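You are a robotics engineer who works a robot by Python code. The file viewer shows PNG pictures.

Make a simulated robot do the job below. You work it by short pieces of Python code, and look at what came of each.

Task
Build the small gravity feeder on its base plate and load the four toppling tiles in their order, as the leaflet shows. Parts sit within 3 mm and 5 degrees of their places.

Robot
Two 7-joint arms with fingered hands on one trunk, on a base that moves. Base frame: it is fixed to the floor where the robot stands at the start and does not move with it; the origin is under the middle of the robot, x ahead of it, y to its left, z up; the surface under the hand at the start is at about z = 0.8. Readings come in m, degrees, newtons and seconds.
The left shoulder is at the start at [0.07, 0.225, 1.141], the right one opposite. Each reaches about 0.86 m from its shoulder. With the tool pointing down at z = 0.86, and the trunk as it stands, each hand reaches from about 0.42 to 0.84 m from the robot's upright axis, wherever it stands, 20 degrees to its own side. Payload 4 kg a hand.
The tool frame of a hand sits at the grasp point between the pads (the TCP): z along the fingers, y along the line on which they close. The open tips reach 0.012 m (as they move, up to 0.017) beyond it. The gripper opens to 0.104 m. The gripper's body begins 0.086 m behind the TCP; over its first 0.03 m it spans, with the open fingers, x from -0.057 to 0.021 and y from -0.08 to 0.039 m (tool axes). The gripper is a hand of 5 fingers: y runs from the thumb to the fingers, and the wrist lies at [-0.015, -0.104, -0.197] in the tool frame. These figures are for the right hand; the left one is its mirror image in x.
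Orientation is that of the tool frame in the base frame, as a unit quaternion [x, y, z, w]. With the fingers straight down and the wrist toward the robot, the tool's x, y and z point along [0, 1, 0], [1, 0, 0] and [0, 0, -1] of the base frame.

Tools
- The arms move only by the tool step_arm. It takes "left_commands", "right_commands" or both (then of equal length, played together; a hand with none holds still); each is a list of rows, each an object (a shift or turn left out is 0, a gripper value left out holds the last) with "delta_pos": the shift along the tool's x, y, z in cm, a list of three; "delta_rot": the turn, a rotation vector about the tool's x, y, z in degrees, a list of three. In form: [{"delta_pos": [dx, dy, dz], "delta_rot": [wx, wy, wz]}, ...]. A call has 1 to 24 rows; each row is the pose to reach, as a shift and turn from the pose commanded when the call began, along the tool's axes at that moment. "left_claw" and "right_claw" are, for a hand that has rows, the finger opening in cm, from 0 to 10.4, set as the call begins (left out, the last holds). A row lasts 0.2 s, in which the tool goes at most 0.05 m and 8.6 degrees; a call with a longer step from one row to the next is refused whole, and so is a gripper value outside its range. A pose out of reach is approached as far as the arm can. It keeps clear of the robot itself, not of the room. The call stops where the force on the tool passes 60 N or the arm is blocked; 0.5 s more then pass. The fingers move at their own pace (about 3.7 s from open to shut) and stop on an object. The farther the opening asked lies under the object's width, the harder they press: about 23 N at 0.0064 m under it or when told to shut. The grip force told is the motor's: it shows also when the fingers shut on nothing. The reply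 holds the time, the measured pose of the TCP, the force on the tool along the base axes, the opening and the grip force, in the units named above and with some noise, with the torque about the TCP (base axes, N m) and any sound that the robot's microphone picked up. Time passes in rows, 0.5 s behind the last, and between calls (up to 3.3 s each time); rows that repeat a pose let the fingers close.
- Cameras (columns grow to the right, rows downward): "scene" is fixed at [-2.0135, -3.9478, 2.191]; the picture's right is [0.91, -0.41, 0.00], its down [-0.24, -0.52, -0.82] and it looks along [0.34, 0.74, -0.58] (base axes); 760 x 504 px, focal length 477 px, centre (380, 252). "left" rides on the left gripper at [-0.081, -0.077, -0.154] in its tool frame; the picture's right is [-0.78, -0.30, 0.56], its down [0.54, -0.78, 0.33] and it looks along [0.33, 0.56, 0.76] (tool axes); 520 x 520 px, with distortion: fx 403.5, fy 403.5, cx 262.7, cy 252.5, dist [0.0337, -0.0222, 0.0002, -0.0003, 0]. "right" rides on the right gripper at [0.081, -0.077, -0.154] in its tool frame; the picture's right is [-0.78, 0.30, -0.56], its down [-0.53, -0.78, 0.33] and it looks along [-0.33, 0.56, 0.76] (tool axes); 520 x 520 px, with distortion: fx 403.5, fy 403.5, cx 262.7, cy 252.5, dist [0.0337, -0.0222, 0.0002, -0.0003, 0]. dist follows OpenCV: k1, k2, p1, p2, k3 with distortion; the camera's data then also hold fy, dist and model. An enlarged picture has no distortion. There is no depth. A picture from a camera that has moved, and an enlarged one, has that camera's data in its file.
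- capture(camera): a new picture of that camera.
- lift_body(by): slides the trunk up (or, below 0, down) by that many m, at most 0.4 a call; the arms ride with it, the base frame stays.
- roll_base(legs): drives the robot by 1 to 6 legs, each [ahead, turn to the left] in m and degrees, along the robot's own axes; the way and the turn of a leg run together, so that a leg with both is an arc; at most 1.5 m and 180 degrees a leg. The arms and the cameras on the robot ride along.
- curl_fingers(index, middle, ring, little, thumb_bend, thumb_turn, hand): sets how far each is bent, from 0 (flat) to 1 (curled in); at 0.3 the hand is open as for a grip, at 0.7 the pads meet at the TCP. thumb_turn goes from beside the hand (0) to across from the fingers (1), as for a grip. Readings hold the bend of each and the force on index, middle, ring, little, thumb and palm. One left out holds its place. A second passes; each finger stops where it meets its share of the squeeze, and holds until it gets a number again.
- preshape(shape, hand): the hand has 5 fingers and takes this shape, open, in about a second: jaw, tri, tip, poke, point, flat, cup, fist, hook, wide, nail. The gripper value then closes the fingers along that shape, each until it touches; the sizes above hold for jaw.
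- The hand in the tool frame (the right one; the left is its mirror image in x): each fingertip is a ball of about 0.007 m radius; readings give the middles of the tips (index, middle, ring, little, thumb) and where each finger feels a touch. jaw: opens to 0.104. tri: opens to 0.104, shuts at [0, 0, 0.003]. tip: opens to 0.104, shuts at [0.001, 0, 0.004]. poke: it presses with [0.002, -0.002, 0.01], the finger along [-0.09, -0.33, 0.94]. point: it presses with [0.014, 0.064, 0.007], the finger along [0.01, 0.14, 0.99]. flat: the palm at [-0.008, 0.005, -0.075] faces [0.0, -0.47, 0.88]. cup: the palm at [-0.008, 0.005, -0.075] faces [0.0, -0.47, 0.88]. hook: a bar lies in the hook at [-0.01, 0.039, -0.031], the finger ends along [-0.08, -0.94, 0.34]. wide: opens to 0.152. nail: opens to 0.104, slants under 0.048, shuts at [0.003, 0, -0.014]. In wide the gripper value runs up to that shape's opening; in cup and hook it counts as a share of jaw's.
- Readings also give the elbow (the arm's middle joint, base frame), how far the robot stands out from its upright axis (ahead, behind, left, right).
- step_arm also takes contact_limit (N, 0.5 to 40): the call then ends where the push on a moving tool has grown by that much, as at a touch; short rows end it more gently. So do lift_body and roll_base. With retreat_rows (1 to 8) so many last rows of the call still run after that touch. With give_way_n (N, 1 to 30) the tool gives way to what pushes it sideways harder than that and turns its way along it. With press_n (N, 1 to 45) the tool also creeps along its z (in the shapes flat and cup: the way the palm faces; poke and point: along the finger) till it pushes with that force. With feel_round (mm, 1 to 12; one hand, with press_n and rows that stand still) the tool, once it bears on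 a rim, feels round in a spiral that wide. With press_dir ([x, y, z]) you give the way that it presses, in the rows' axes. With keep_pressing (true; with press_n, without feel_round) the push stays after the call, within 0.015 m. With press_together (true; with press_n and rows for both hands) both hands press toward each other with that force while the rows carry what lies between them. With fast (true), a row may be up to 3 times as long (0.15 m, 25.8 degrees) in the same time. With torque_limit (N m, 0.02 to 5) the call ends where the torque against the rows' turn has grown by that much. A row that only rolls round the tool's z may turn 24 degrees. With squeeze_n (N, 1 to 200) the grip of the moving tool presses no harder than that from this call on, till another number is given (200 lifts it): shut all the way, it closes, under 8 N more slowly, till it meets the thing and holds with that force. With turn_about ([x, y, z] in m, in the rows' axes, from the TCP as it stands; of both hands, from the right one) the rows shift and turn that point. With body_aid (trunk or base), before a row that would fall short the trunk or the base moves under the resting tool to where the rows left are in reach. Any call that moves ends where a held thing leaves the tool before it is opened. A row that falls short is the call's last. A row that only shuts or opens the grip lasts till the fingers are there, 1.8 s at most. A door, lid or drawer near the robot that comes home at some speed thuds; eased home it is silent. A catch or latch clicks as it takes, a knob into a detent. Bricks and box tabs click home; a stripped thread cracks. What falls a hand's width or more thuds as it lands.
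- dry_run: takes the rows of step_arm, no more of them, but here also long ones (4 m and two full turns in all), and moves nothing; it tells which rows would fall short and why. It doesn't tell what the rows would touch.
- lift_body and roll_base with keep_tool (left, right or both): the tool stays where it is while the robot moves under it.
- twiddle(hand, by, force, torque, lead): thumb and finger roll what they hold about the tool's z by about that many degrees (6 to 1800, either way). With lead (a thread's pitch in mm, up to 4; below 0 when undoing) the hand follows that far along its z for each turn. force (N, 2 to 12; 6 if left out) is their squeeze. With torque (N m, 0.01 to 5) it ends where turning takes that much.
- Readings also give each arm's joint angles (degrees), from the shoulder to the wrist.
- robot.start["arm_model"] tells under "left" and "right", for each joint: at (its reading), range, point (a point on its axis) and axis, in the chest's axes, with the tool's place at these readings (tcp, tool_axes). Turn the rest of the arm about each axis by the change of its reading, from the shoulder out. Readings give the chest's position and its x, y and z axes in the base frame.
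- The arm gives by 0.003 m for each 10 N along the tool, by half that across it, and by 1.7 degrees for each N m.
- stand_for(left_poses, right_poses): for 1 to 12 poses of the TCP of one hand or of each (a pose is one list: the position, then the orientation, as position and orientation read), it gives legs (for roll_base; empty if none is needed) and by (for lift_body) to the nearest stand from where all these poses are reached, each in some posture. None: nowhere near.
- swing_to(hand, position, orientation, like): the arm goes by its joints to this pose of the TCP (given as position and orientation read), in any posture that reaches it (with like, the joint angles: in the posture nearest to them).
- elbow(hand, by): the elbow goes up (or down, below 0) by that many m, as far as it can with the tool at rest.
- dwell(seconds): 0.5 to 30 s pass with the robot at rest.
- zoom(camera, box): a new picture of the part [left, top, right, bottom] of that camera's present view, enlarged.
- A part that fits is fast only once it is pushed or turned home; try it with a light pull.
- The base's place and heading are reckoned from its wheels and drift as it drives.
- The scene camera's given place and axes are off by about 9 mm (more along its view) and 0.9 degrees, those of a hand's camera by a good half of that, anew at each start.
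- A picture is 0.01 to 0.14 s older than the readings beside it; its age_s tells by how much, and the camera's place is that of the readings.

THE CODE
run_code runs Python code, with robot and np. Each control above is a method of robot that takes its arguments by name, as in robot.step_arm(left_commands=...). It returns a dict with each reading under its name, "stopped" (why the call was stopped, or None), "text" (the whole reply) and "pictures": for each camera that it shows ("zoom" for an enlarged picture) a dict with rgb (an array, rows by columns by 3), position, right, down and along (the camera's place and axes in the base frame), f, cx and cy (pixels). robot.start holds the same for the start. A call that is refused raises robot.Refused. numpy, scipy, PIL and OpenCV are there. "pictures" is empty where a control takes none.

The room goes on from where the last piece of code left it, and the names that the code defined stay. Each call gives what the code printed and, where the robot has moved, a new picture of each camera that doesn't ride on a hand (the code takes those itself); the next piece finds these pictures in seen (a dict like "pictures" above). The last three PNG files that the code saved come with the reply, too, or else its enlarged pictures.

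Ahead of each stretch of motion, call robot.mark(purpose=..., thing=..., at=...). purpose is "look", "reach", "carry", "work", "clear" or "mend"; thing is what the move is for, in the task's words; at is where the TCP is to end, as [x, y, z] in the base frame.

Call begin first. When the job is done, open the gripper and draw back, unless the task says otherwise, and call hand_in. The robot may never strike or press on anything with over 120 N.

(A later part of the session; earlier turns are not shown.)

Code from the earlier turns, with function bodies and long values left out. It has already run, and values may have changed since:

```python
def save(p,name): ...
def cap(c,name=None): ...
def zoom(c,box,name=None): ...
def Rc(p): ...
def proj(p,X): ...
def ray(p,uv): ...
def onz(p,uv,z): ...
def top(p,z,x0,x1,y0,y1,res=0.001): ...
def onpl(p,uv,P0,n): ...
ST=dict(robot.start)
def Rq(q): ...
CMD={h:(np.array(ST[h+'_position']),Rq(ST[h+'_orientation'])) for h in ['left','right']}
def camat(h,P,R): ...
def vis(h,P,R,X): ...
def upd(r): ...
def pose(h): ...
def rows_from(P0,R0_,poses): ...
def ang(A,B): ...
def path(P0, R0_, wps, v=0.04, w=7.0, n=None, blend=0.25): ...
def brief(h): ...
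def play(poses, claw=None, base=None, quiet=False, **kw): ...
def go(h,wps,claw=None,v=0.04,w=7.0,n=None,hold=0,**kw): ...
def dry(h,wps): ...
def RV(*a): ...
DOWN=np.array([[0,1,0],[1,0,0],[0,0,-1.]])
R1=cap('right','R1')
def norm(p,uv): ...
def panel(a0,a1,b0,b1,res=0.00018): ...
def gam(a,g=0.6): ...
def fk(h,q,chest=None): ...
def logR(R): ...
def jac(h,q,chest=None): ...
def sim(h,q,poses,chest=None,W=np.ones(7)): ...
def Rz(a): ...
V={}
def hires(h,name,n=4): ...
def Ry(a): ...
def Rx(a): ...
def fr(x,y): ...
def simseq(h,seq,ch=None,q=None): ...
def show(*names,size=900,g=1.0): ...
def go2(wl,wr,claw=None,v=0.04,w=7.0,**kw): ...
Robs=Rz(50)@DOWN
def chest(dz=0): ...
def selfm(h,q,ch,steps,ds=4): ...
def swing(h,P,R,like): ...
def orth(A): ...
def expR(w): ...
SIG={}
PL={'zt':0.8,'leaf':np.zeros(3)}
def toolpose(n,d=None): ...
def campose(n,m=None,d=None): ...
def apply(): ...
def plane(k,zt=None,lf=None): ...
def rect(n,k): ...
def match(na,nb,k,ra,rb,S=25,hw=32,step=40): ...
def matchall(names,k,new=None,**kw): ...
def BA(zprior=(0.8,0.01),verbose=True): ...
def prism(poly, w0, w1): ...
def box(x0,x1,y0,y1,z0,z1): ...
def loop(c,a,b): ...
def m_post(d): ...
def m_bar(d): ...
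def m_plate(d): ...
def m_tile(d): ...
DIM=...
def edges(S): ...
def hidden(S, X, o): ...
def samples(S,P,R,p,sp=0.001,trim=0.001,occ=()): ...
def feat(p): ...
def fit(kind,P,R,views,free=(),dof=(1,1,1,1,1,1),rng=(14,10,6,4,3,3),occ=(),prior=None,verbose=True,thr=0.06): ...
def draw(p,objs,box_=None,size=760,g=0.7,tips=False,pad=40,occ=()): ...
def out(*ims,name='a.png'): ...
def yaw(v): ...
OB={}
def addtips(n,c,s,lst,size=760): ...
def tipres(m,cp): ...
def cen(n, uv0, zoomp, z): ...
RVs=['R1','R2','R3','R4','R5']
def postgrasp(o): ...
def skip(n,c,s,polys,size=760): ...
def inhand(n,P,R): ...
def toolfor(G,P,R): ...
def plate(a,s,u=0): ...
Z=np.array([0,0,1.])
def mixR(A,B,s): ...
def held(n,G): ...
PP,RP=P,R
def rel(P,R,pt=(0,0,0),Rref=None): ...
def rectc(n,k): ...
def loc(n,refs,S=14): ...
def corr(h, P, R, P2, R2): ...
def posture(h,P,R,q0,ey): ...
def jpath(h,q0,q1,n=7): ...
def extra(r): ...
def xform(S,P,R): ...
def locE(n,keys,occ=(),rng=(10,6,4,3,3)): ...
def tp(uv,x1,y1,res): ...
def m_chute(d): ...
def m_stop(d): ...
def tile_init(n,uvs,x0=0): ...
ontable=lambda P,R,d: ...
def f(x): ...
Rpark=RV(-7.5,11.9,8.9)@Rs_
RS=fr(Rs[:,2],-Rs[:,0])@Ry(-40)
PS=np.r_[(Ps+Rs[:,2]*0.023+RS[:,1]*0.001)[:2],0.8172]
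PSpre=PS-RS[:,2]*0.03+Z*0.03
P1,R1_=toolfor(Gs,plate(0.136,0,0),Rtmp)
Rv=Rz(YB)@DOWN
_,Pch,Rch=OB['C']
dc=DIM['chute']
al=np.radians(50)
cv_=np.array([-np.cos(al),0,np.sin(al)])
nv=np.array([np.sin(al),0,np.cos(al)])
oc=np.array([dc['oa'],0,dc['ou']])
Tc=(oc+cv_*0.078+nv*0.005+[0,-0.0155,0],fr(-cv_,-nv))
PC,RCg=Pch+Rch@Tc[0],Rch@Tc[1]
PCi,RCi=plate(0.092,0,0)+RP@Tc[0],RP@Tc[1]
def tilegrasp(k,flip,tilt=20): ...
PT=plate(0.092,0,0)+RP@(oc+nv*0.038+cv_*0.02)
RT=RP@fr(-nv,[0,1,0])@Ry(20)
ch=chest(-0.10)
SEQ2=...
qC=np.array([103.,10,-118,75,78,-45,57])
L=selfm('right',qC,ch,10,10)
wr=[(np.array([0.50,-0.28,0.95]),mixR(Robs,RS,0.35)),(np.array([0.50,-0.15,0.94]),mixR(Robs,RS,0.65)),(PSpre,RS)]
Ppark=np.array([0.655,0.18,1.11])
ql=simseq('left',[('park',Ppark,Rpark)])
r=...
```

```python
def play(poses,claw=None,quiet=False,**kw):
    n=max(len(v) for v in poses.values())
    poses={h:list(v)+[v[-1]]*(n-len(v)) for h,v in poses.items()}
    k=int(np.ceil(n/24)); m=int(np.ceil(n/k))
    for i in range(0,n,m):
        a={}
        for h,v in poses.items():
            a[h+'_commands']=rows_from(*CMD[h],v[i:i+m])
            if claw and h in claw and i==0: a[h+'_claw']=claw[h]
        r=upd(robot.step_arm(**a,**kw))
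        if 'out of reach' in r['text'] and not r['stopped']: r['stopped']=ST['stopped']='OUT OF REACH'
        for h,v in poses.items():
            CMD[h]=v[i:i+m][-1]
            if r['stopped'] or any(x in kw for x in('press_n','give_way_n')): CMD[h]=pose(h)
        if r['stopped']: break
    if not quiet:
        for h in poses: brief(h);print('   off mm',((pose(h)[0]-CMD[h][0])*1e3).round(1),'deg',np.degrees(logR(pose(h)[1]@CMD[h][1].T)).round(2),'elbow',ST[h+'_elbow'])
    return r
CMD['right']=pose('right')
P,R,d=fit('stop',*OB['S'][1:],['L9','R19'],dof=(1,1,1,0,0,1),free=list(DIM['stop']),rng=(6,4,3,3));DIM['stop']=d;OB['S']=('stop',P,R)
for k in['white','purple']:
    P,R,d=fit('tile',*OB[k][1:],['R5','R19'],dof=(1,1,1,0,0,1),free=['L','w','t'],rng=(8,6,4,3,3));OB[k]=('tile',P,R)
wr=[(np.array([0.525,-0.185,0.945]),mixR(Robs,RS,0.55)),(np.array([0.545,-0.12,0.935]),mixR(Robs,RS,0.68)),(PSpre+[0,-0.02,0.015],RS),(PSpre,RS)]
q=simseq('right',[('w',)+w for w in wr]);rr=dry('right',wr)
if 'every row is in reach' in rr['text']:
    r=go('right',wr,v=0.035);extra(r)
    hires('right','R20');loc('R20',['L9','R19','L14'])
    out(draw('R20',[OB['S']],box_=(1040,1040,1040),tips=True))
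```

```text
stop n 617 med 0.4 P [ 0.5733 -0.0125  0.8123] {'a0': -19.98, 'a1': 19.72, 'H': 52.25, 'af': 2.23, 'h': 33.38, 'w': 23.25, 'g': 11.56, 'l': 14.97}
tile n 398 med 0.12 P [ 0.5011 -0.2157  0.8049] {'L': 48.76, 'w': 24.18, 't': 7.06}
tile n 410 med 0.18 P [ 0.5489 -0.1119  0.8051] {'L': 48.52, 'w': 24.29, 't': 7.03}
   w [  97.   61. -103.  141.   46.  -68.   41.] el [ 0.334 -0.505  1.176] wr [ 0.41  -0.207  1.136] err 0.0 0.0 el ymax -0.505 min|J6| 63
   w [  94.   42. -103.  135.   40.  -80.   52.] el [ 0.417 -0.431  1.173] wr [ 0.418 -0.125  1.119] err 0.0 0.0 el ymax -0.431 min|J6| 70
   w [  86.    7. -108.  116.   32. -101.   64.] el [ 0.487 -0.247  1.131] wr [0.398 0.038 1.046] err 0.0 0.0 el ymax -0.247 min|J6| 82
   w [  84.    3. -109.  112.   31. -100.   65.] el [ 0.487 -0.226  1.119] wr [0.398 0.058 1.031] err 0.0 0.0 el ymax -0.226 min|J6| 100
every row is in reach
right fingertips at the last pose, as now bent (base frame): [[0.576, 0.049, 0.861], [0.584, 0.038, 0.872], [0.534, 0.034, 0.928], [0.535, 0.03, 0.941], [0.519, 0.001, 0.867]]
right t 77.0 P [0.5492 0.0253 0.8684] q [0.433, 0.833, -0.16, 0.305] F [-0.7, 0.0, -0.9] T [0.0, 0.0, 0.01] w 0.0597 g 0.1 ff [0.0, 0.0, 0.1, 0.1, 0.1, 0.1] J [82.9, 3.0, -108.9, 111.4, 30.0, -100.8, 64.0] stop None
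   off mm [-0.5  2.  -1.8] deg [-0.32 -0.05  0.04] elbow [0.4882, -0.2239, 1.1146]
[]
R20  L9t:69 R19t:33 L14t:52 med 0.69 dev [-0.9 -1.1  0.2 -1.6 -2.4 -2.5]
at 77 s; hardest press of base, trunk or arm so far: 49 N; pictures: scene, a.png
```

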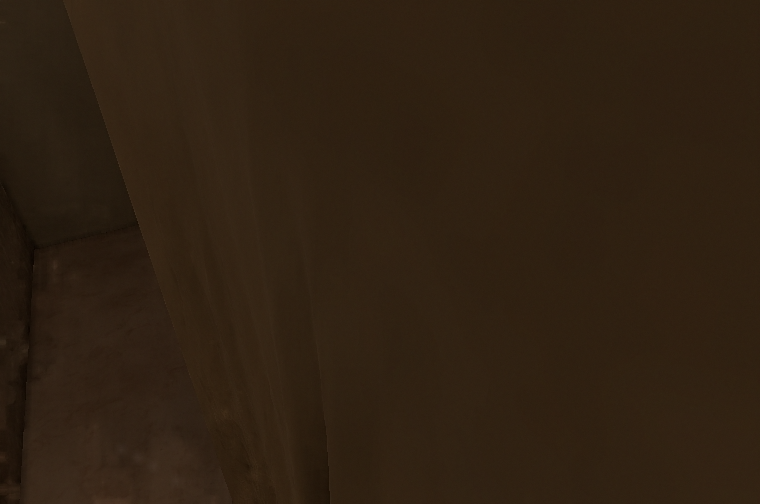

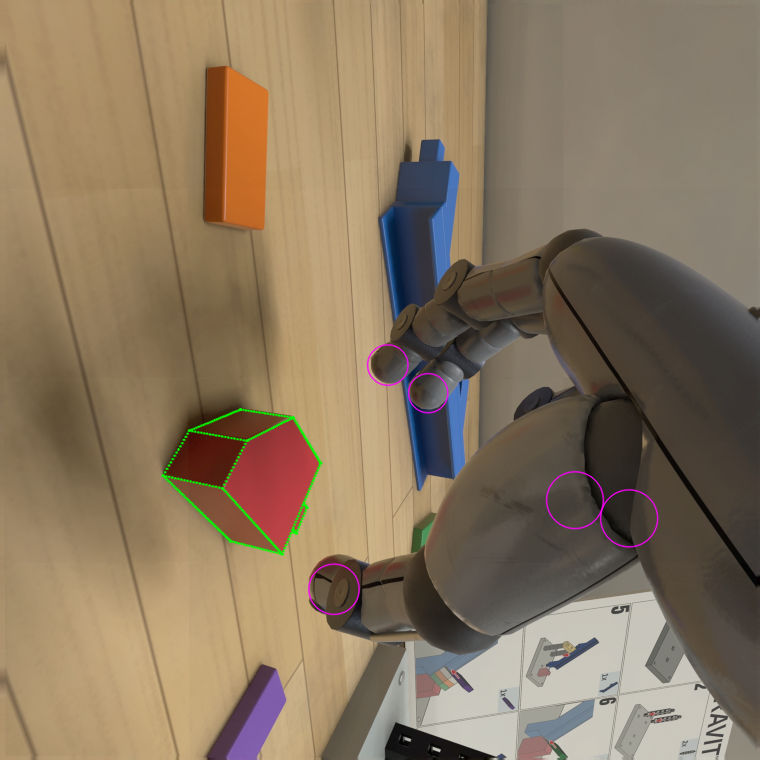

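```python
CMD['right']=pose('right')
SIG['L18']=(0.0015,0.002)
new=['L9','L10','L14','L18','R19','R20']
matchall(['L0','L2','L4','R3','R5']+new,'t',new=new,S=8,step=56)
matchall(['R3','R5','L6','L18'],'l',new=['L18'],S=8,step=56)
BA(zprior=(0.8,0.001))
zt=PL['zt']
P,R,d=fit('plate',PP,RP,RVs+['L6','R6'],free=list(DIM['plate']),dof=(1,1,1,0,0,1),rng=(10,6,4,3,3));DIM['plate']=d;OB['plate']=('plate',P,R);PP,RP=P,R;YB=yaw(RP[:,1]);print(YB)
P,R,d=fit('stop',*OB['S'][1:],['L9','R19','R20'],dof=(1,1,1,0,0,1),free=list(DIM['stop']),rng=(10,6,4,3,3));DIM['stop']=d;OB['S']=('stop',P,R)
P,R,d=fit('chute',*OB['C'][1:],['L0','L2','L4','L9','L14','R5','R19'],dof=(1,1,1,0,0,1),free=['al','oa','ou','w','f','g','L','t','r','l1','l2'],rng=(8,6,4,3,3));DIM['chute']=d;OB['C']=('chute',P,R)
for k,vs in[('white',['R5','R19']),('purple',['R5','R19','R20']),('green',['R3','L9','L18']),('orange',['L0','R20'])]:
    P,R,d=fit('tile',*OB[k][1:],vs,dof=(1,1,1,0,0,1),free=['L','w','t'],rng=(10,8,6,4,3,3));OB[k]=('tile',P,R);print(yaw(R[:,0]))
```

```text
t  L0-L9:65 L0-L10:48 L0-L14:80 L0-R19:11 L0-R20:36 L2-L9:47 L2-L10:36 L2-L14:62 L2-R19:8 L2-R20:27 L4-L9:23 L4-L10:21 L4-L14:36 L4-R20:21 R3-L9:14 R3-L14:13 R3-L18:2 R3-R19:4 R5-L9:21 R5-L14:16 R5-L18:25 R5-R19:50 R5-R20:6 L9-L10:2 L9-L14:80 L9-L18:8 L9-R19:39 L9-R20:39 L10-L14:1 L14-L18:1 L14-R19:20 L14-R20:32 L18-R19:33 L18-R20:5 R19-R20:18
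l  R3-L18:99 R5-L18:29 L6-L18:104
med res mm 0.009 prior chi2 95.4 146 zt 0.8005 0.0003
L [-6.1  3.3 -4.7  3.7  6.8 -0.3] [0.2 0.3 0.3 0.5 0.5 0.6]
R [-3.2 -2.2  3.8 -0.6 -3.7  8.7] [0.4 0.4 0.4 0.6 0.5 0.6]
L0 [-0.1  0.5  1.2  0.6 -0.1  0.9]
L1 [-0.5 -0.1  0.1  0.4 -0.6  0.9]
L10 [ 0.3 -0.5 -0.9 -1.3 -0.2  0.5]
L14 [-0.1  0.4  0.6 -1.1 -0.7 -1.1]
L18 [-1.   0.1  0.5 -0.3  1.7 -0.6]
L2 [-0.9  0.3  0.8  0.7 -1.1 -0.7]
L3 [-0.8  0.3  0.6  1.7  0.6 -0.4]
L4 [ 0.8 -0.4 -0.1  0.8  0.8  0.2]
L5 [ 0.3  0.5 -0.4 -1.1 -2.   0.8]
L6 [ 0.5 -0.6  0.3 -1.4 -1.2 -1. ]
L9 [-0.9  0.6 -0.   1.2  1.8 -0.5]
R1 [ 1.9  0.5  0.6 -1.5  2.9  2.1]
R19 [-1.1 -0.   0.4 -2.1 -1.4 -0.9]
R2 [-1.1  0.1  0.1 -1.2 -1.9  0.8]
R20 [-0.2 -1.2  0.1 -0.7 -0.6 -0.7]
R3 [-0.2  0.4  1.4  0.4 -0.1  0.6]
R4 [-0.5  1.2 -0.2  0.7 -0.5  1.6]
R5 [ 0.4  0.4 -0.5  1.7  1.3  0.7]
R6 [ 0.6  0.4 -0.5 -0.1  0.5 -0.7]
plate n 1796 med 0.09 P [ 0.6337 -0.2499  0.8204] {'a0': 49.94, 'a1': 190.11, 'w': 150.01, 't': 19.85, 'h': 12.74, 'p': 40.02, 'c': 92.08, 's': 136.11}
4.907637363867895
stop n 963 med 0.38 P [ 0.5733 -0.0126  0.8124] {'a0': -19.96, 'a1': 19.78, 'H': 52.29, 'af': 1.76, 'h': 34.17, 'w': 23.1, 'g': 11.52, 'l': 14.94}
chute n 3750 med 0.36 P [0.7536 0.1186 0.8168] {'al': 87.24, 'oa': 17.57, 'ou': 29.54, 'w': 31.47, 'f': 19.22, 'g': 11.25, 'L': 219.88, 't': 7.32, 'r': 18.28, 'l1': 14.99, 'l2': 14.91}
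tile n 399 med 0.12 P [ 0.5012 -0.2156  0.8048] {'L': 48.79, 'w': 24.21, 't': 7.06}
-73.79864686255111
tile n 519 med 0.36 P [ 0.549  -0.1116  0.8048] {'L': 48.32, 'w': 23.88, 't': 7.62}
13.974654368794411
tile n 535 med 0.24 P [ 0.793  -0.1617  0.8049] {'L': 48.13, 'w': 23.79, 't': 7.44}
-14.538520938832393
tile n 268 med 0.26 P [0.5758 0.1187 0.8044] {'L': 48.73, 'w': 23.47, 't': 8.13}
-100.13326236660022
at 77 s; hardest press of base, trunk or arm so far: 49 N; pictures: none, as the robot has not moved
```

```python
_,Ps,Rs=OB['S']
RS=fr(Rs[:,2],-Rs[:,0])@Ry(-40);PS=np.r_[(Ps+Rs[:,2]*0.023+RS[:,1]*0.001)[:2],0.8168]+[0.0002,0.0008,0]
r=go('right',[(PS-RS[:,2]*0.008+Z*0.015,RS),(PS,RS)],v=0.015,claw=5.4);extra(r)
if not r['stopped']:
    r=play({'right':[(PS,RS)]},{'right':0});print(r['right_touch'],r['right_fingertips'])
hires('right','R21');loc('R21',['R20','L9'])
out(draw('R21',[OB['S']],box_=(1040,1300,600),tips=True))
```

```text
right t 78.6 P [0.5615 0.0057 0.8183] q [0.435, 0.834, -0.156, 0.301] F [0.7, -0.3, 0.3] T [0.02, 0.01, 0.0] w 0.0536 g 0.1 ff [0.1, 0.1, 0.0, 0.1, 0.0, 0.0] J [79.3, 5.5, -114.4, 108.3, 24.4, -95.0, 66.2] stop None
   off mm [ 0.3 -1.9  1.5] deg [ 0.35  0.13 -0.04] elbow [0.4837, -0.2424, 1.0926]
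[]
right t 80.1 P [0.5615 0.0057 0.8182] q [0.434, 0.834, -0.158, 0.302] F [-0.1, 0.4, 0.2] T [0.0, -0.01, 0.0] w 0.0331 g 23.1 ff [11.8, 10.6, 0.0, 0.0, 22.3, 0.1] J [79.3, 5.4, -114.4, 108.2, 24.5, -95.1, 66.1] stop None
   off mm [ 0.3 -1.9  1.4] deg [0.07 0.15 0.01] elbow [0.4842, -0.2379, 1.0904]
[[0.008, 0.0191, 0.0041], [-0.0092, 0.0186, 0.0043], None, None, [0.0002, -0.0207, 0.0032]] [[0.0082, 0.0241, 0.0043], [-0.0087, 0.0227, 0.004], [-0.0253, -0.007, -0.0604], [-0.0363, -0.0081, -0.0661], [0.0008, -0.0254, 0.0024]]
R21  R20t:34 L9t:16 R20l:39 med 0.35 dev [-0.2  0.7 -0.4 -0.4 -0.8 -0. ]
at 80 s; hardest press of base, trunk or arm so far: 49 N; pictures: scene, a.png
```

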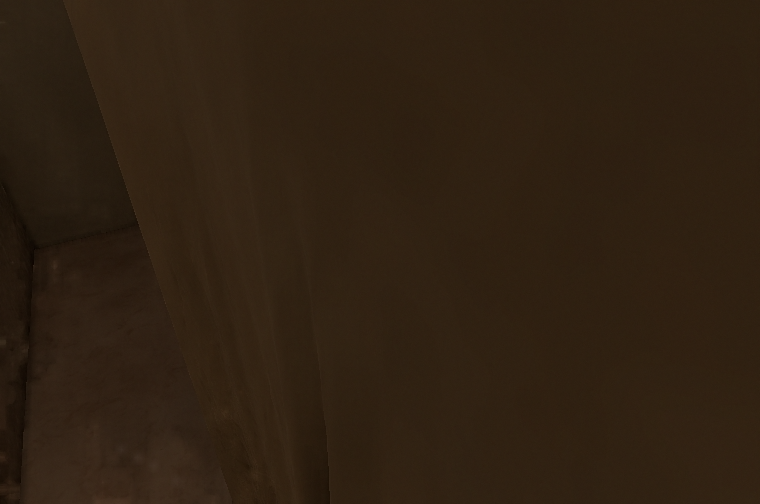

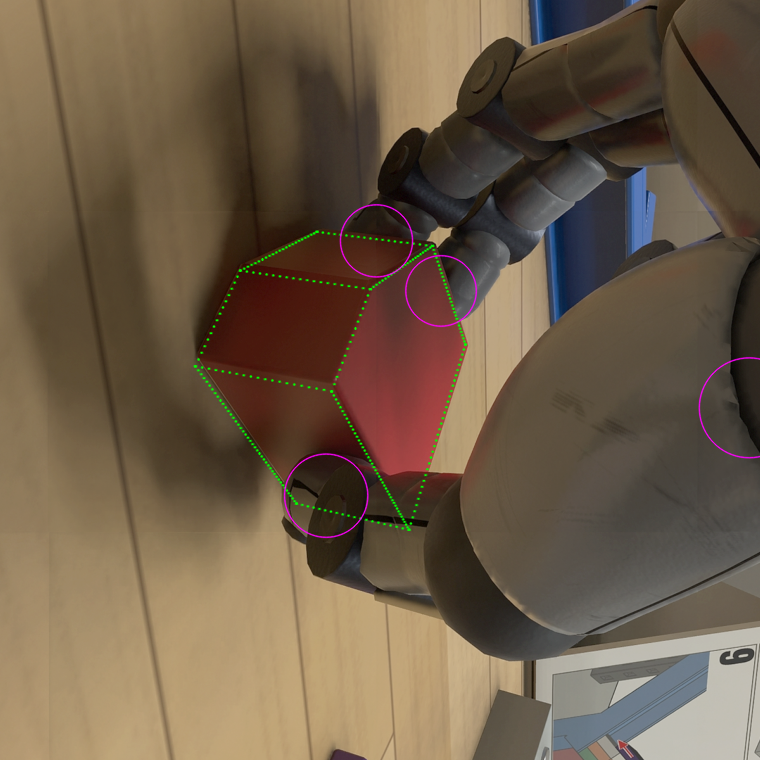

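```python
SKS=skip('R21',(1040,1300),600,[[(760,230),(600,280),(480,400),(460,470),(380,465),(330,448),(285,470),(278,530),(320,580),(480,665),(760,665)]])
P,R,_=fit('stop',*OB['S'][1:],['R21'],dof=(1,1,1,0,0,1),rng=(8,6,4,3,3));G=inhand('R21',P,R);G0=G
P,R,_=fit('stop',P,R,['R21'],rng=(6,4,3,3));G1=inhand('R21',P,R);print((G1[0]-G0[0])*1e3,np.degrees(logR(G1[1]@G0[1].T)))
print('neighbour base',onz(R1,[(279,442),(283,515)],0.81),'strip',onz(R1,[(222,390),(222,515)],0.80))
a=top(V['R1'],0.8,0.3,1.0,-1.2,-0.3,0.0012);b=top(V['R3'],0.8,0.3,1.0,-1.2,-0.3,0.0012);out(a,b)
Rtmp=Rz(-90)@RP
P1,R1_=toolfor(G,plate(0.1361,0,0.015+0.007),Rtmp);print(P1)
wr=[(PS+[0,0,0.04],RS),(np.array([0.57,-0.08,0.96]),mixR(RS,R1_,0.12)),(np.array([0.59,-0.22,1.025]),mixR(RS,R1_,0.45)),(np.array([0.615,-0.32,1.015]),mixR(RS,R1_,0.7)),(P1+[0,0,0.06],R1_),(P1,R1_)]
q=simseq('right',[('w',)+w for w in wr]);rr=dry('right',wr)
```

```text
stop n 231 med 0.69 P [ 0.5723 -0.0116  0.8134] {}
stop n 265 med 0.5 P [ 0.5722 -0.0117  0.8133] {}
[ 0.0309 -0.1336  0.0706] [-0.0164  0.1928  0.6717]
neighbour base [[ 0.7716 -0.8851  0.81  ]
 [ 0.6283 -0.8765  0.81  ]] strip [[ 0.8082 -0.6658  0.8   ]
 [ 0.5944 -0.6733  0.8   ]]
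[ 0.6469 -0.3899  0.8635]
   w [  83.    6. -111.  111.   28.  -97.   64.] el [ 0.485 -0.243  1.114] wr [0.41  0.042 1.018] err 0.0 0.0 el ymax -0.241 min|J6| 96
   w [ 93.  30. -99. 128.  40. -91.  60.] el [ 0.453 -0.375  1.175] wr [ 0.43  -0.068  1.134] err 0.0 0.0 el ymax -0.251 min|J6| 91
   w [ 96.  69. -86. 125.  70. -61.  40.] el [ 0.292 -0.527  1.175] wr [ 0.479 -0.282  1.209] err 0.0 0.0 el ymax -0.387 min|J6| 61
   w [ 89.  81. -86. 106. 105. -47.  13.] el [ 0.229 -0.548  1.161] wr [ 0.519 -0.437  1.179] err 0.0 0.0 el ymax -0.53 min|J6| 47
   w [ 70.  75. -86.  75. 152. -48. -22.] el [ 0.259 -0.538  1.126] wr [ 0.556 -0.559  1.038] err 0.0 0.0 el ymax -0.538 min|J6| 43
   w [ 63.  70. -86.  69. 159. -47. -32.] el [ 0.273 -0.53   1.103] wr [ 0.556 -0.559  0.978] err 0.0 0.0 el ymax -0.53 min|J6| 47
every row is in reach
right fingertips at the last pose, as now bent (base frame): [[0.669, -0.381, 0.868], [0.669, -0.391, 0.854], [0.644, -0.453, 0.883], [0.644, -0.465, 0.878], [0.62, -0.39, 0.862]]
at 80 s; hardest press of base, trunk or arm so far: 49 N; pictures: scene, a.png
```

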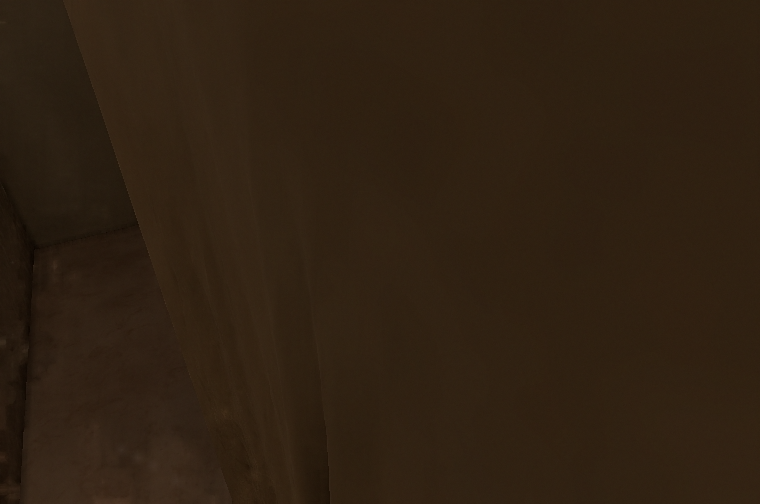

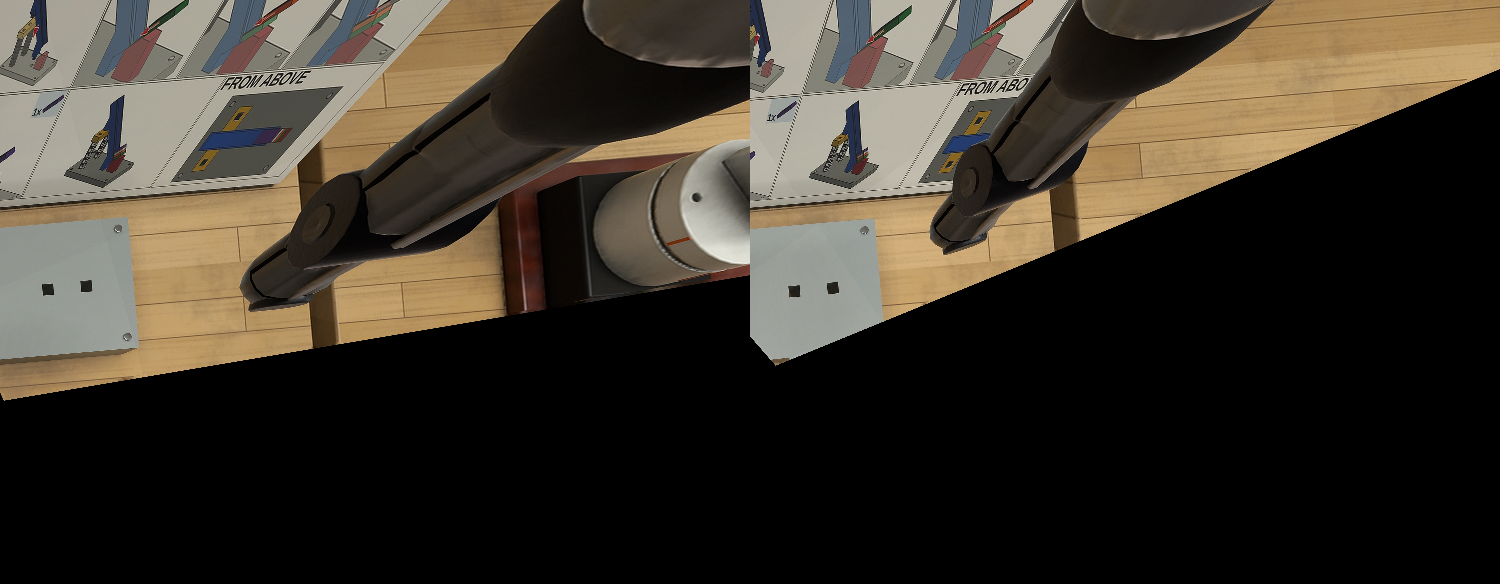

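```python
robot.mark(purpose='carry',thing='red stop',at=(P1-0.022*Z).tolist())
r=go('right',wr,v=0.04);extra(r);print(r['right_touch'])
hires('right','R22');hires('left','L22');V['R22']['skip']=SKS
loc('R22',['R5','R19','L6','R3']);loc('L22',['L18','L9','L6','R5'])
o=('stop',)+held('R22',G)
out(draw('R22',[o,OB['plate']],box_=(1040,1040,1040)),draw('L22',[o],occ=[OB['Y']],pad=60))
```

```text
right t 84.6 P [ 0.6447 -0.391   0.863 ] q [0.612, 0.669, 0.288, -0.308] F [0.2, 1.1, -1.7] T [0.06, -0.01, -0.04] w 0.0315 g 22.6 ff [11.0, 10.5, 0.0, 0.0, 21.5, 0.0] J [56.1, 70.8, -77.0, 69.8, 154.1, -47.0, -29.4] stop None
   off mm [-2.2 -1.1 -0.5] deg [-0.21 -0.13 -0.09] elbow [0.2708, -0.5294, 1.0945]
[]
[[0.0085, 0.0188, 0.0042], [-0.009, 0.0193, 0.0049], None, None, [0.0004, -0.0214, 0.0035]]
R22  R5t:12 R19t:10 R5l:22 L6l:33 R3l:64 med 0.58 dev [ 0.2  0.5  0.8  1.  -0.9  0.6]
L22  L18t:34 L9t:40 R5t:30 L18l:224 L6l:151 R5l:52 med 0.86 dev [ 0.5 -0.8  0.9  1.7 -0.6  0.4]
at 85 s; hardest press of base, trunk or arm so far: 49 N; pictures: scene, a.png
```

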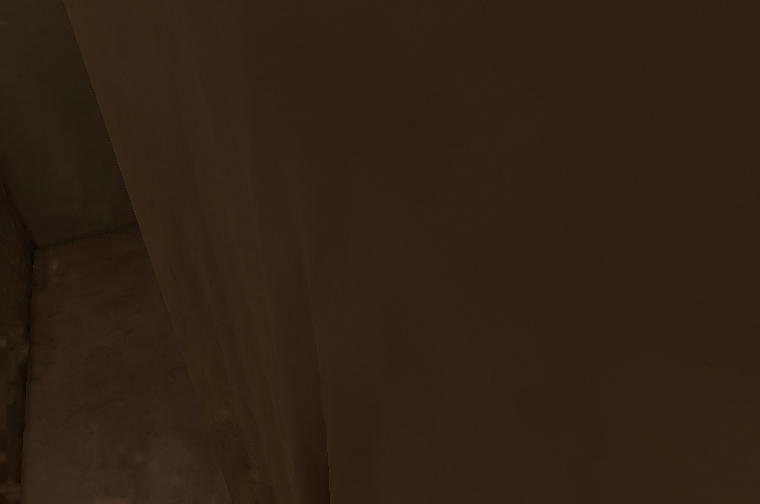

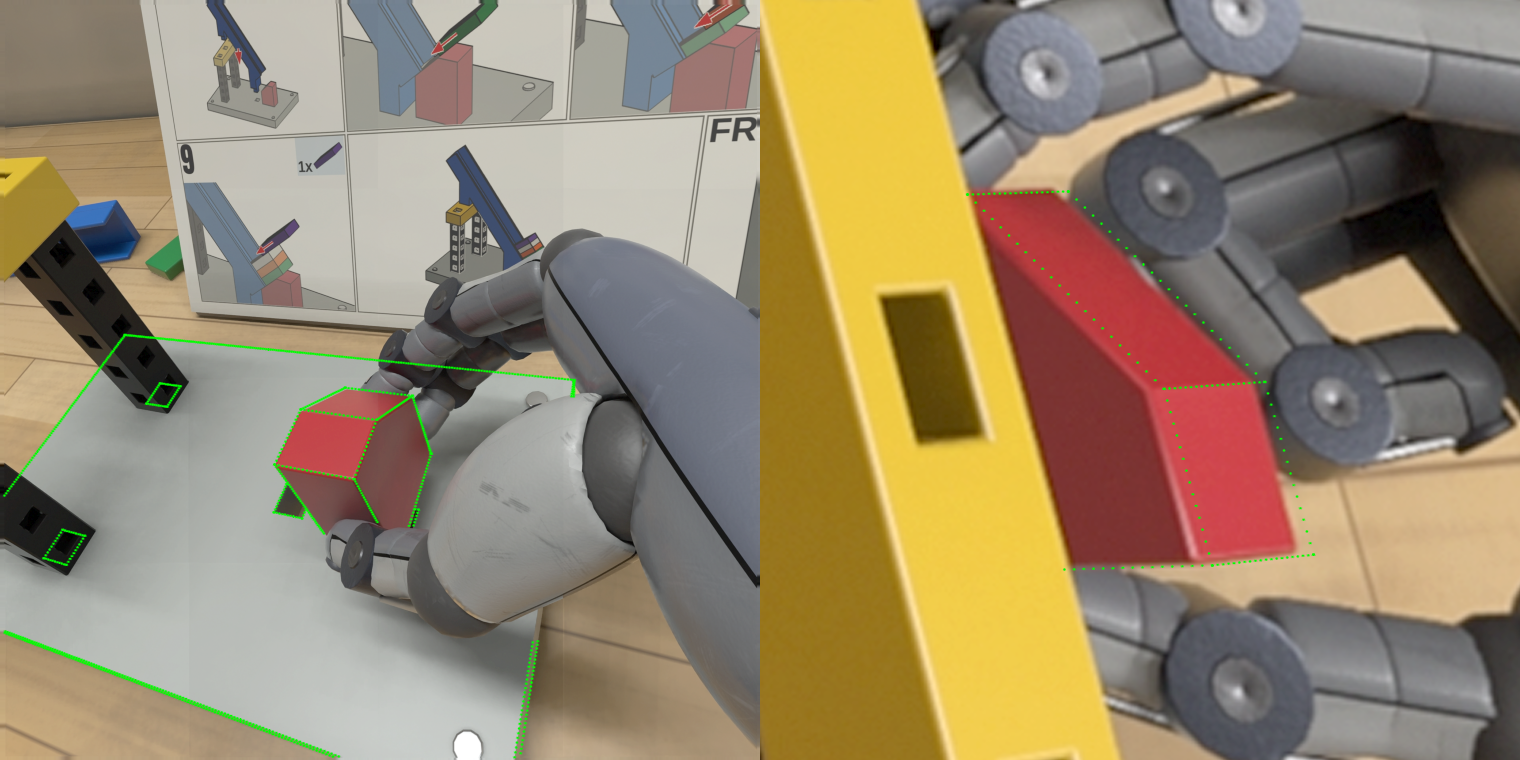

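```python
for k,s in(('A',0.04),('B',-0.04)):
    P,R,_=fit('post',plate(0,s,0.05),Rz(YB),['L18','R19','R22'],dof=(1,1,0,0,0,1),rng=(8,6,4,3,3),occ=[OB['plate'],OB['Y']]);rel(P,R,(0,0,0.0647));OB[k]=('post',P,R)
loc('R18',['R5','R6'])
P,R,_=fit('bar',plate(0,0,0.11),RP,['L18','R18'],dof=(1,1,1,0,0,1),rng=(8,6,4,3,3));OB['Y']=('bar',P,R);rel(P,R,(0,0,0.01),RP)
locE('L22',['plate','A','B','Y'],rng=(6,4,3,3))
for vs in(['R22'],['R22','L22']):
    P,R,_=fit('stop',*held('R22',G),vs,rng=(10,8,6,4,3,3),occ=[OB['Y']]);rel(P,R,(0,0,-0.015),Rtmp)
o=('stop',P,R)
out(draw('R22',[o],pad=40,size=600),draw('L22',[o,OB['Y']],pad=30,size=600))
```

```text
post n 1071 med 0.47 P [ 0.6734 -0.2462  0.8704] {}
in plate (a,s,u) mm [ -0.31  39.89 114.7 ] rot deg [ 0.    0.   -1.36]
post n 883 med 0.52 P [ 0.5935 -0.2536  0.8704] {}
in plate (a,s,u) mm [  0.18 -40.33 114.7 ] rot deg [ 0.    0.   -0.83]
R18  R5t:52 R6t:38 R5l:54 R6l:53 med 0.27 dev [ 0.1 -1.  -0.1 -0.6  1.4  1.4]
bar n 610 med 0.61 P [ 0.634  -0.2501  0.9303] {}
in plate (a,s,u) mm [  0.16   0.23 119.86] rot deg [0.  0.  0.7]
grp n 1238 med 0.55 P [ 0.6337 -0.2495  0.8209] {}
L22 dev [ 0.3 -1.5  0.8  2.6 -0.9  0.7]
stop n 244 med 0.48 P [ 0.6436 -0.3864  0.8417] {}
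in plate (a,s,u) mm [137.04  -1.85   6.27] rot deg [-1.06  0.08  0.43]
stop n 406 med 0.49 P [ 0.6441 -0.3862  0.8412] {}
in plate (a,s,u) mm [136.94  -1.23   5.8 ] rot deg [-1.17 -0.58  0.27]
at 85 s; hardest press of base, trunk or arm so far: 49 N; pictures: a.png
```

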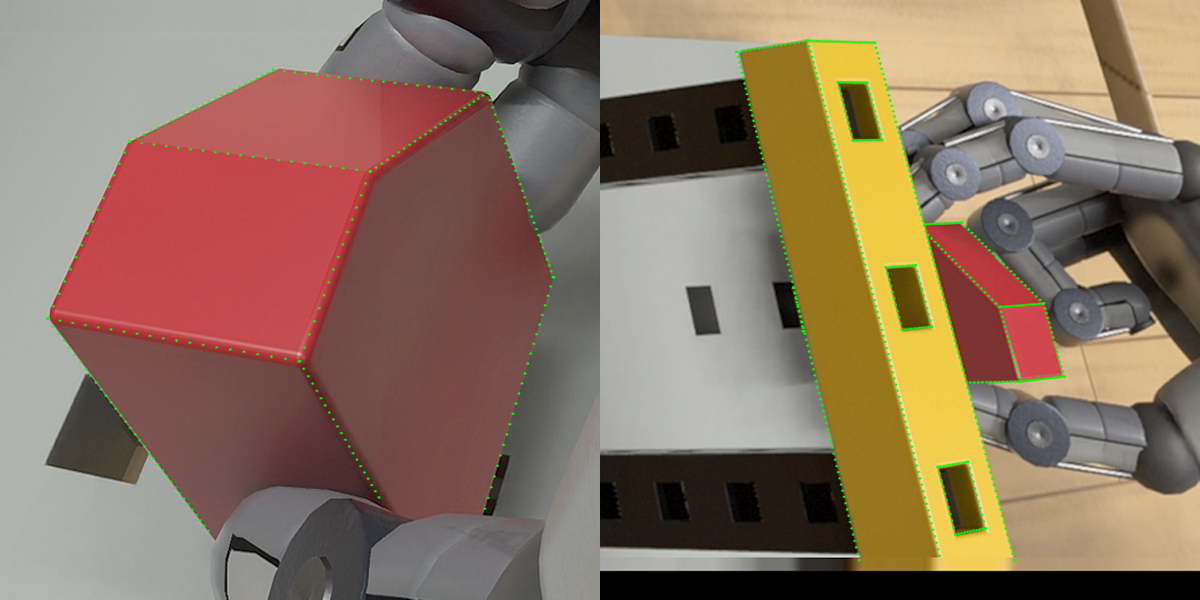

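```python
G=inhand('R22',P,R)
Pc,Rc_=corr('right',P,R,np.r_[plate(0.1361,0)[:2],P[2]],Rtmp)
ps=[(Pc-Z*z,Rc_) for z in(0.002,0.004,0.0055,0.007,0.009,0.013,0.017,0.020,0.0215)]
r=play({'right':ps},contact_limit=5);extra(r);print(Pc)
hires('right','R23');V['R23']['skip']=SKS;loc('R23',['R22','R3'])
P,R,_=fit('stop',*held('R23',G),['R23'],rng=(10,8,6,4,3,3));rel(P,R,(0,0,-0.015),Rtmp)
z=zoom('left',[400,410,510,520])
out(draw('R23',[('stop',P,R)],pad=140,size=520),z['rgb'])
```

```text
right t 86.6 P [ 0.6478 -0.3917  0.8426] q [0.612, 0.662, 0.294, -0.317] F [-2.8, -0.7, 0.6] T [0.02, 0.03, -0.01] w 0.0315 g 23.3 ff [10.6, 10.4, 0.0, 0.0, 22.0, 0.0] J [42.8, 66.7, -59.3, 66.0, 146.2, -50.1, -26.7] stop None
   off mm [-0.6 -2.   0.7] deg [-0.06 -0.18 -0.23] elbow [0.2653, -0.5222, 1.0608]
[]
[ 0.6484 -0.3897  0.8634]
R23  R22l:48 R3l:51 med 0.55 dev [-0.9  1.1  0.7 -0.3 -0.  -1.1]
stop n 238 med 0.45 P [ 0.6456 -0.3859  0.821 ] {}
in plate (a,s,u) mm [136.43   0.28 -14.44] rot deg [ 0.16 -0.07 -0.58]
at 87 s; hardest press of base, trunk or arm so far: 49 N; pictures: scene, a.png
```

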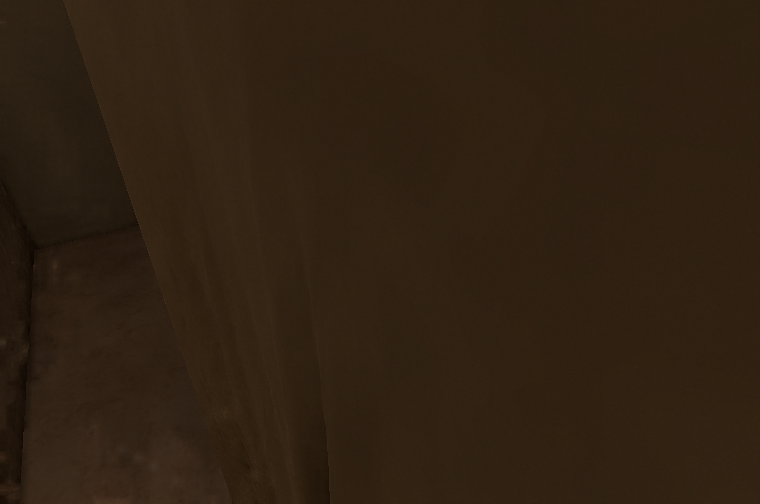

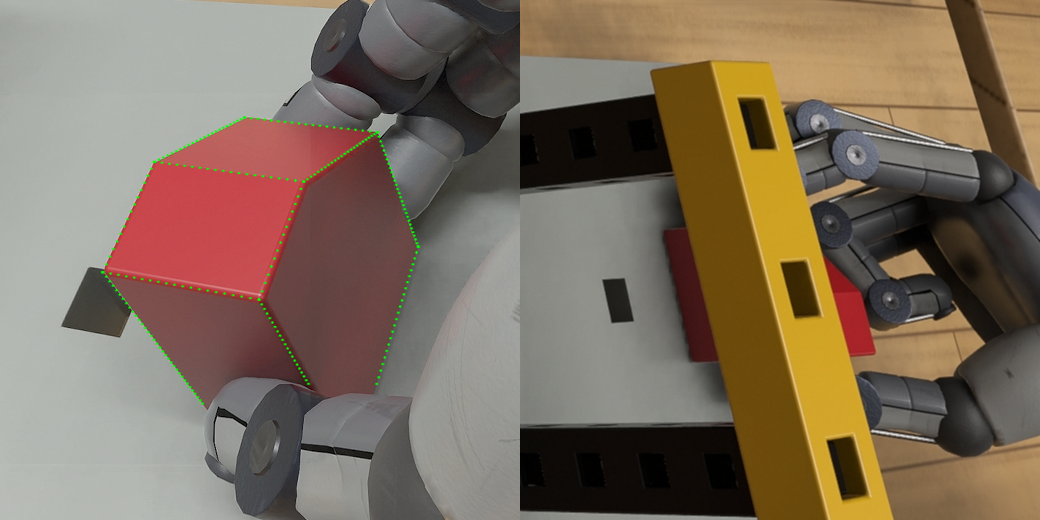

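```python
Rv=Rz(YB)@DOWN;P2=plate(0.1363,0.001,0.029)
robot.mark(purpose='reach',thing='red stop (new grip from above)',at=P2.tolist())
Pc,Rc_=CMD['right'];Pc=Pc+[-0.0008,0,0.0005]
ps=[(Pc,Rc_)]*4+path(Pc,Rc_,[(P2,Rv)],w=6.0)
r=play({'right':ps},{'right':5.4});extra(r)
hires('right','R24');loc('R24',['R22','R3','R5','L6'])
o=('stop',plate(0.1363,0.0002,0),Rtmp)
out(draw('R24',[o,OB['plate']],box_=(1040,1300,600),tips=True))
```

```text
right t 90.8 P [ 0.6448 -0.3876  0.8508] q [0.677, 0.736, 0.001, 0.0] F [-0.3, 0.2, 0.6] T [0.03, 0.03, 0.01] w 0.0537 g 0.0 ff [0.0, 0.1, 0.0, 0.0, 0.0, 0.0] J [61.6, 72.7, -75.5, 100.6, 60.5, -45.8, 32.2] stop None
   off mm [-1.6 -1.9  1.4] deg [ 0.08 -0.08 -0.13] elbow [0.2622, -0.5361, 1.1093]
[]
R24  R22l:19 R3l:26 L6l:16 med 0.58 dev [ 0.1  1.1 -0.8  0.7  1.6 -1. ]
at 91 s; hardest press of base, trunk or arm so far: 49 N; pictures: scene, a.png
```

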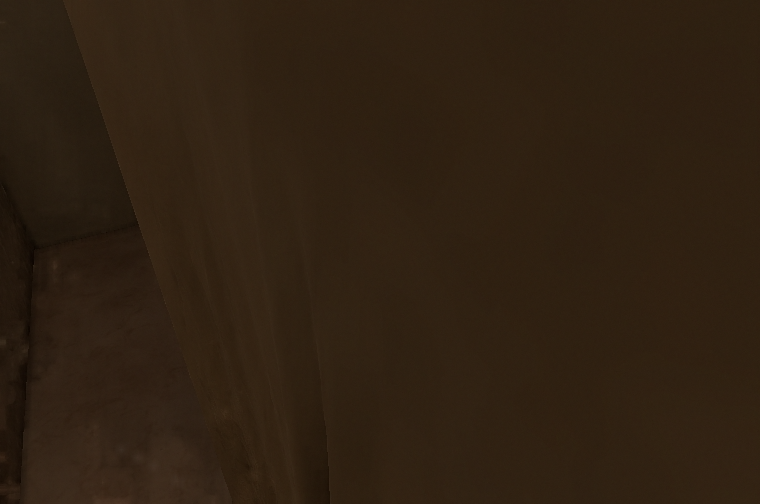

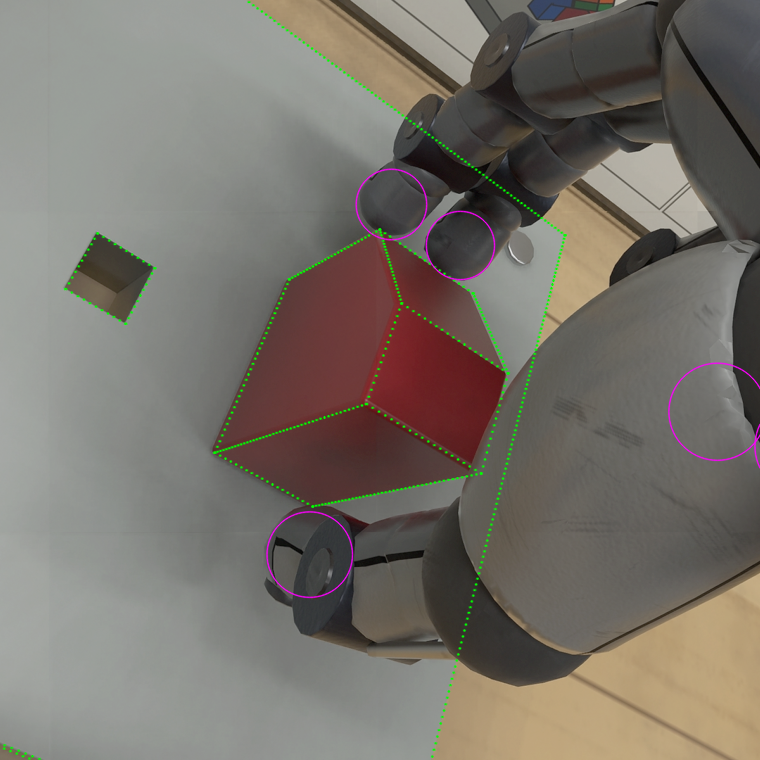

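```python
P2=P2+[0.001,0.0012,-0.0005]
r=play({'right':[(P2,Rv)]*5},{'right':0});print(r['right_touch'])
hires('right','R25');V['R25']['skip']=SKS;loc('R25',['R24','R22','R3']);locE('R25',['plate'],occ=[o],rng=(6,4,3,3))
P,R,_=fit('stop',*o[1:],['R25'],rng=(8,6,4,3,3),occ=[OB['plate']]);rel(P,R,(0,0,-0.015),Rtmp)
P,R,_=fit('stop',*o[1:],['R25'],dof=(1,1,0,0,0,1),rng=(8,6,4,3,3),occ=[OB['plate']]);rel(P,R,(0,0,-0.015),Rtmp);G=inhand('R25',P,R)
P3,R3_=corr('right',P,R,plate(0.1361,0,0.021),RP);print(P3)
wr=[(P2+Z*0.02,Rv),(P2+Z*0.024,mixR(Rv,R3_,0.05)),(P3+Z*0.003,mixR(Rv,R3_,0.9)),(P3,R3_)]
q=simseq('right',[('w',)+w for w in wr]);rr=dry('right',wr)
ff=r['right_finger forces']
if 'every row is in reach' in rr['text'] and min(ff[0],ff[1])>4:
    robot.mark(purpose='carry',thing='red stop',at=(P3-0.021*Z).tolist())
    ps=[(P2+Z*z,Rv) for z in(0.003,0.009,0.016,0.021)]+path(P2+Z*0.022,Rv,wr[1:],w=8)
    r=play({'right':ps});extra(r);print(r['right_touch'])
    hires('right','R26');V['R26']['skip']=SKS;hires('left','L26');loc('R26',['R5','R19','R22','L18']);loc('L26',['L22'])
    o=('stop',)+held('R26',G)
    out(draw('R26',[o,OB['plate'],OB['A'],OB['B']],box_=(1040,1040,1040)),draw('L26',[o],occ=[OB['Y']],pad=60))
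```

```text
right t 92.3 P [ 0.6459 -0.3858  0.8499] q [0.677, 0.736, 0.001, -0.001] F [0.5, 0.0, -0.6] T [0.01, -0.03, 0.01] w 0.0339 g 22.7 ff [11.2, 10.3, 0.0, 0.1, 21.5, 0.0] J [61.6, 72.4, -75.5, 100.5, 60.4, -45.9, 32.3] stop None
   off mm [-1.5 -1.3  1. ] deg [ 0.16  0.01 -0.13] elbow [0.2663, -0.5315, 1.1081]
[[0.0081, 0.0195, 0.0037], [-0.0092, 0.0201, 0.0044], None, None, [0.0004, -0.0209, 0.0033]]
R25  R24l:23 R22l:18 R3l:23 med 0.45 dev [ 0.1  0.5 -0.3  0.1  0.2 -0.2]
grp n 156 med 0.32 P [ 0.6338 -0.2498  0.8206] {}
R25 dev [ 0.1  0.3 -0.5  0.7 -1.9  0.9]
stop n 249 med 0.67 P [ 0.6454 -0.385   0.8211] {}
in plate (a,s,u) mm [135.55   0.17 -14.33] rot deg [ 0.1  -0.29 -0.68]
stop n 254 med 0.85 P [ 0.6456 -0.3853  0.8204] {}
in plate (a,s,u) mm [135.88   0.28 -15.  ] rot deg [ 0.    0.   -0.43]
[ 0.6445 -0.3838  0.8699]
   w [ 64.  73. -75. 101.  62. -49.  31.] el [ 0.265 -0.535  1.113] wr [ 0.545 -0.408  1.066] err 0.0 0.0 el ymax -0.535 min|J6| 47
   w [ 64.  73. -74. 100.  67. -47.  23.] el [ 0.264 -0.536  1.115] wr [ 0.547 -0.416  1.07 ] err 0.0 0.0 el ymax -0.536 min|J6| 47
   w [ 68.  57. -69.  63. 115. -83. -86.] el [ 0.343 -0.492  1.093] wr [ 0.653 -0.489  1.07 ] err 0.0 0.0 el ymax -0.492 min|J6| 45
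   w [ 69.  53. -70.  57. 115. -89. -95.] el [ 0.359 -0.479  1.091] wr [ 0.669 -0.486  1.067] err 0.0 0.0 el ymax -0.479 min|J6| 84
every row is in reach
right fingertips at the last pose, as now bent (base frame): [[0.633, -0.362, 0.866], [0.65, -0.361, 0.866], [0.669, -0.39, 0.93], [0.68, -0.39, 0.936], [0.646, -0.41, 0.867]]
right t 96.2 P [ 0.6435 -0.3849  0.8699] q [-0.046, 0.999, 0.0, -0.001] F [-0.7, 1.1, -0.3] T [-0.02, 0.02, -0.01] w 0.0314 g 22.8 ff [11.0, 11.2, 0.0, 0.0, 22.2, 0.1] J [69.0, 53.7, -69.4, 58.1, 114.7, -88.9, -94.5] stop None
   off mm [-1.  -1.1 -0. ] deg [-0.01  0.11 -0.06] elbow [0.3577, -0.4822, 1.0926]
[]
[[0.0093, 0.0192, 0.0037], [-0.0091, 0.0184, 0.0039], None, None, [0.0004, -0.0219, 0.0029]]
R26  R5t:24 R19t:30 med 0.5 dev [ -0.   -0.8   0.6   5.6   0.9 -12. ]
L26  L22t:83 L22l:230 med 0.47 dev [ 0.4 -1.3  0.7  2.7 -0.7  1. ]
at 96 s; hardest press of base, trunk or arm so far: 49 N; pictures: scene, a.png
```

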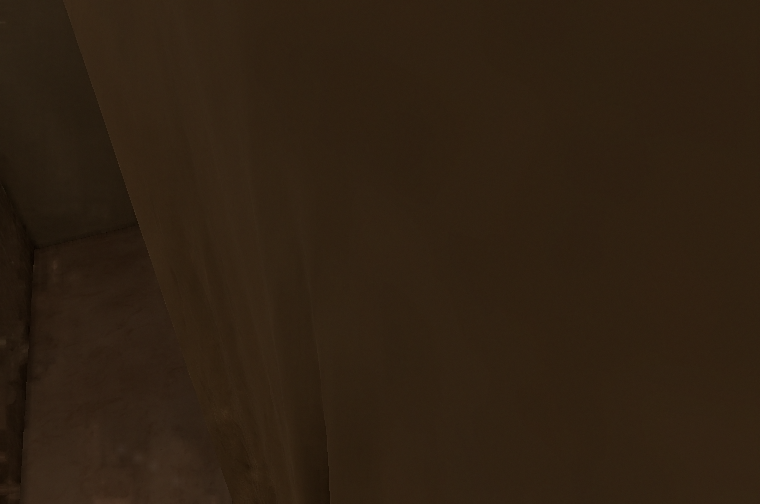

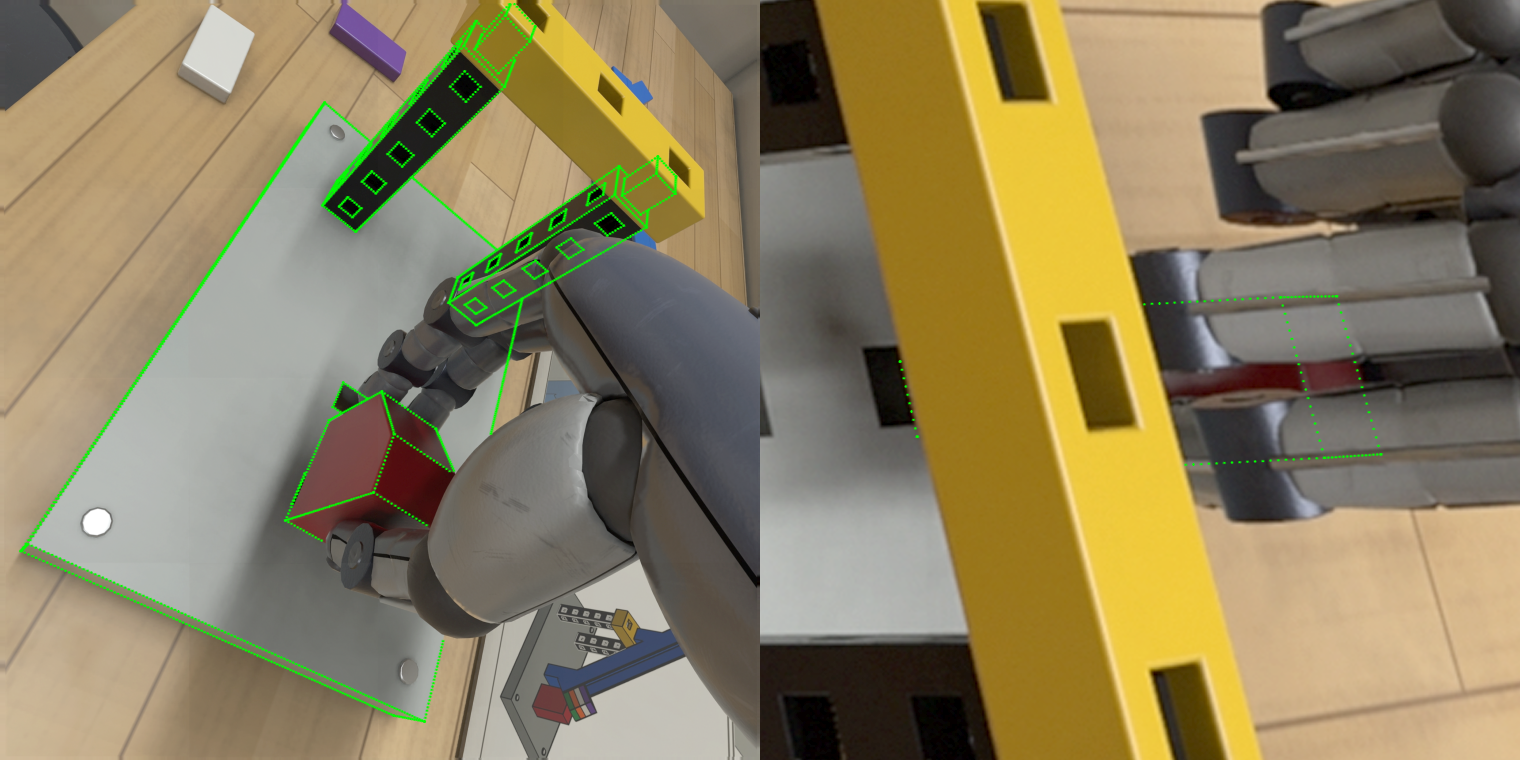

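```python
hires('right','R26');loc('R26',['R5','R19','R22','L18'])
HM=skip('R26',(1040,1040),1040,[[(760,310),(650,240),(570,222),(530,255),(430,275),(375,335),(355,385),(330,420),(280,520),(330,580),(440,635),(520,640),(640,560),(760,740)]])
locE('R26',['plate','A','B','Y'],rng=(10,6,4,3,3))
V['R26']['skip']=SKS
P,R=held('R26',G);rel(P,R,(0,0,-0.015),RP)
P,R,_=fit('stop',P,R,['R26'],rng=(8,6,4,3,3));rel(P,R,(0,0,-0.015),RP)
G2=inhand('R26',P,R)
V['R26']['skip']=None
out(draw('R26',[('stop',P,R),OB['plate']],box_=(700,1300,700),size=900));V['R26']['skip']=SKS
```

```text
R26  R5t:41 R19t:53 L18t:10 med 0.18 dev [ -0.   -0.8   0.6   5.4   0.6 -12. ]
grp n 1071 med 0.54 P [ 0.6338 -0.25    0.8205] {}
R26 dev [ -0.   -0.7   0.6   5.3   0.7 -11.7]
in plate (a,s,u) mm [136.27  -2.09   6.07] rot deg [ 0.2  -0.04 -0.66]
stop n 248 med 0.53 P [ 0.6437 -0.3863  0.842 ] {}
in plate (a,s,u) mm [136.65  -1.58   6.53] rot deg [ 0.19 -0.49 -0.35]
at 96 s; hardest press of base, trunk or arm so far: 49 N; pictures: a.png
```

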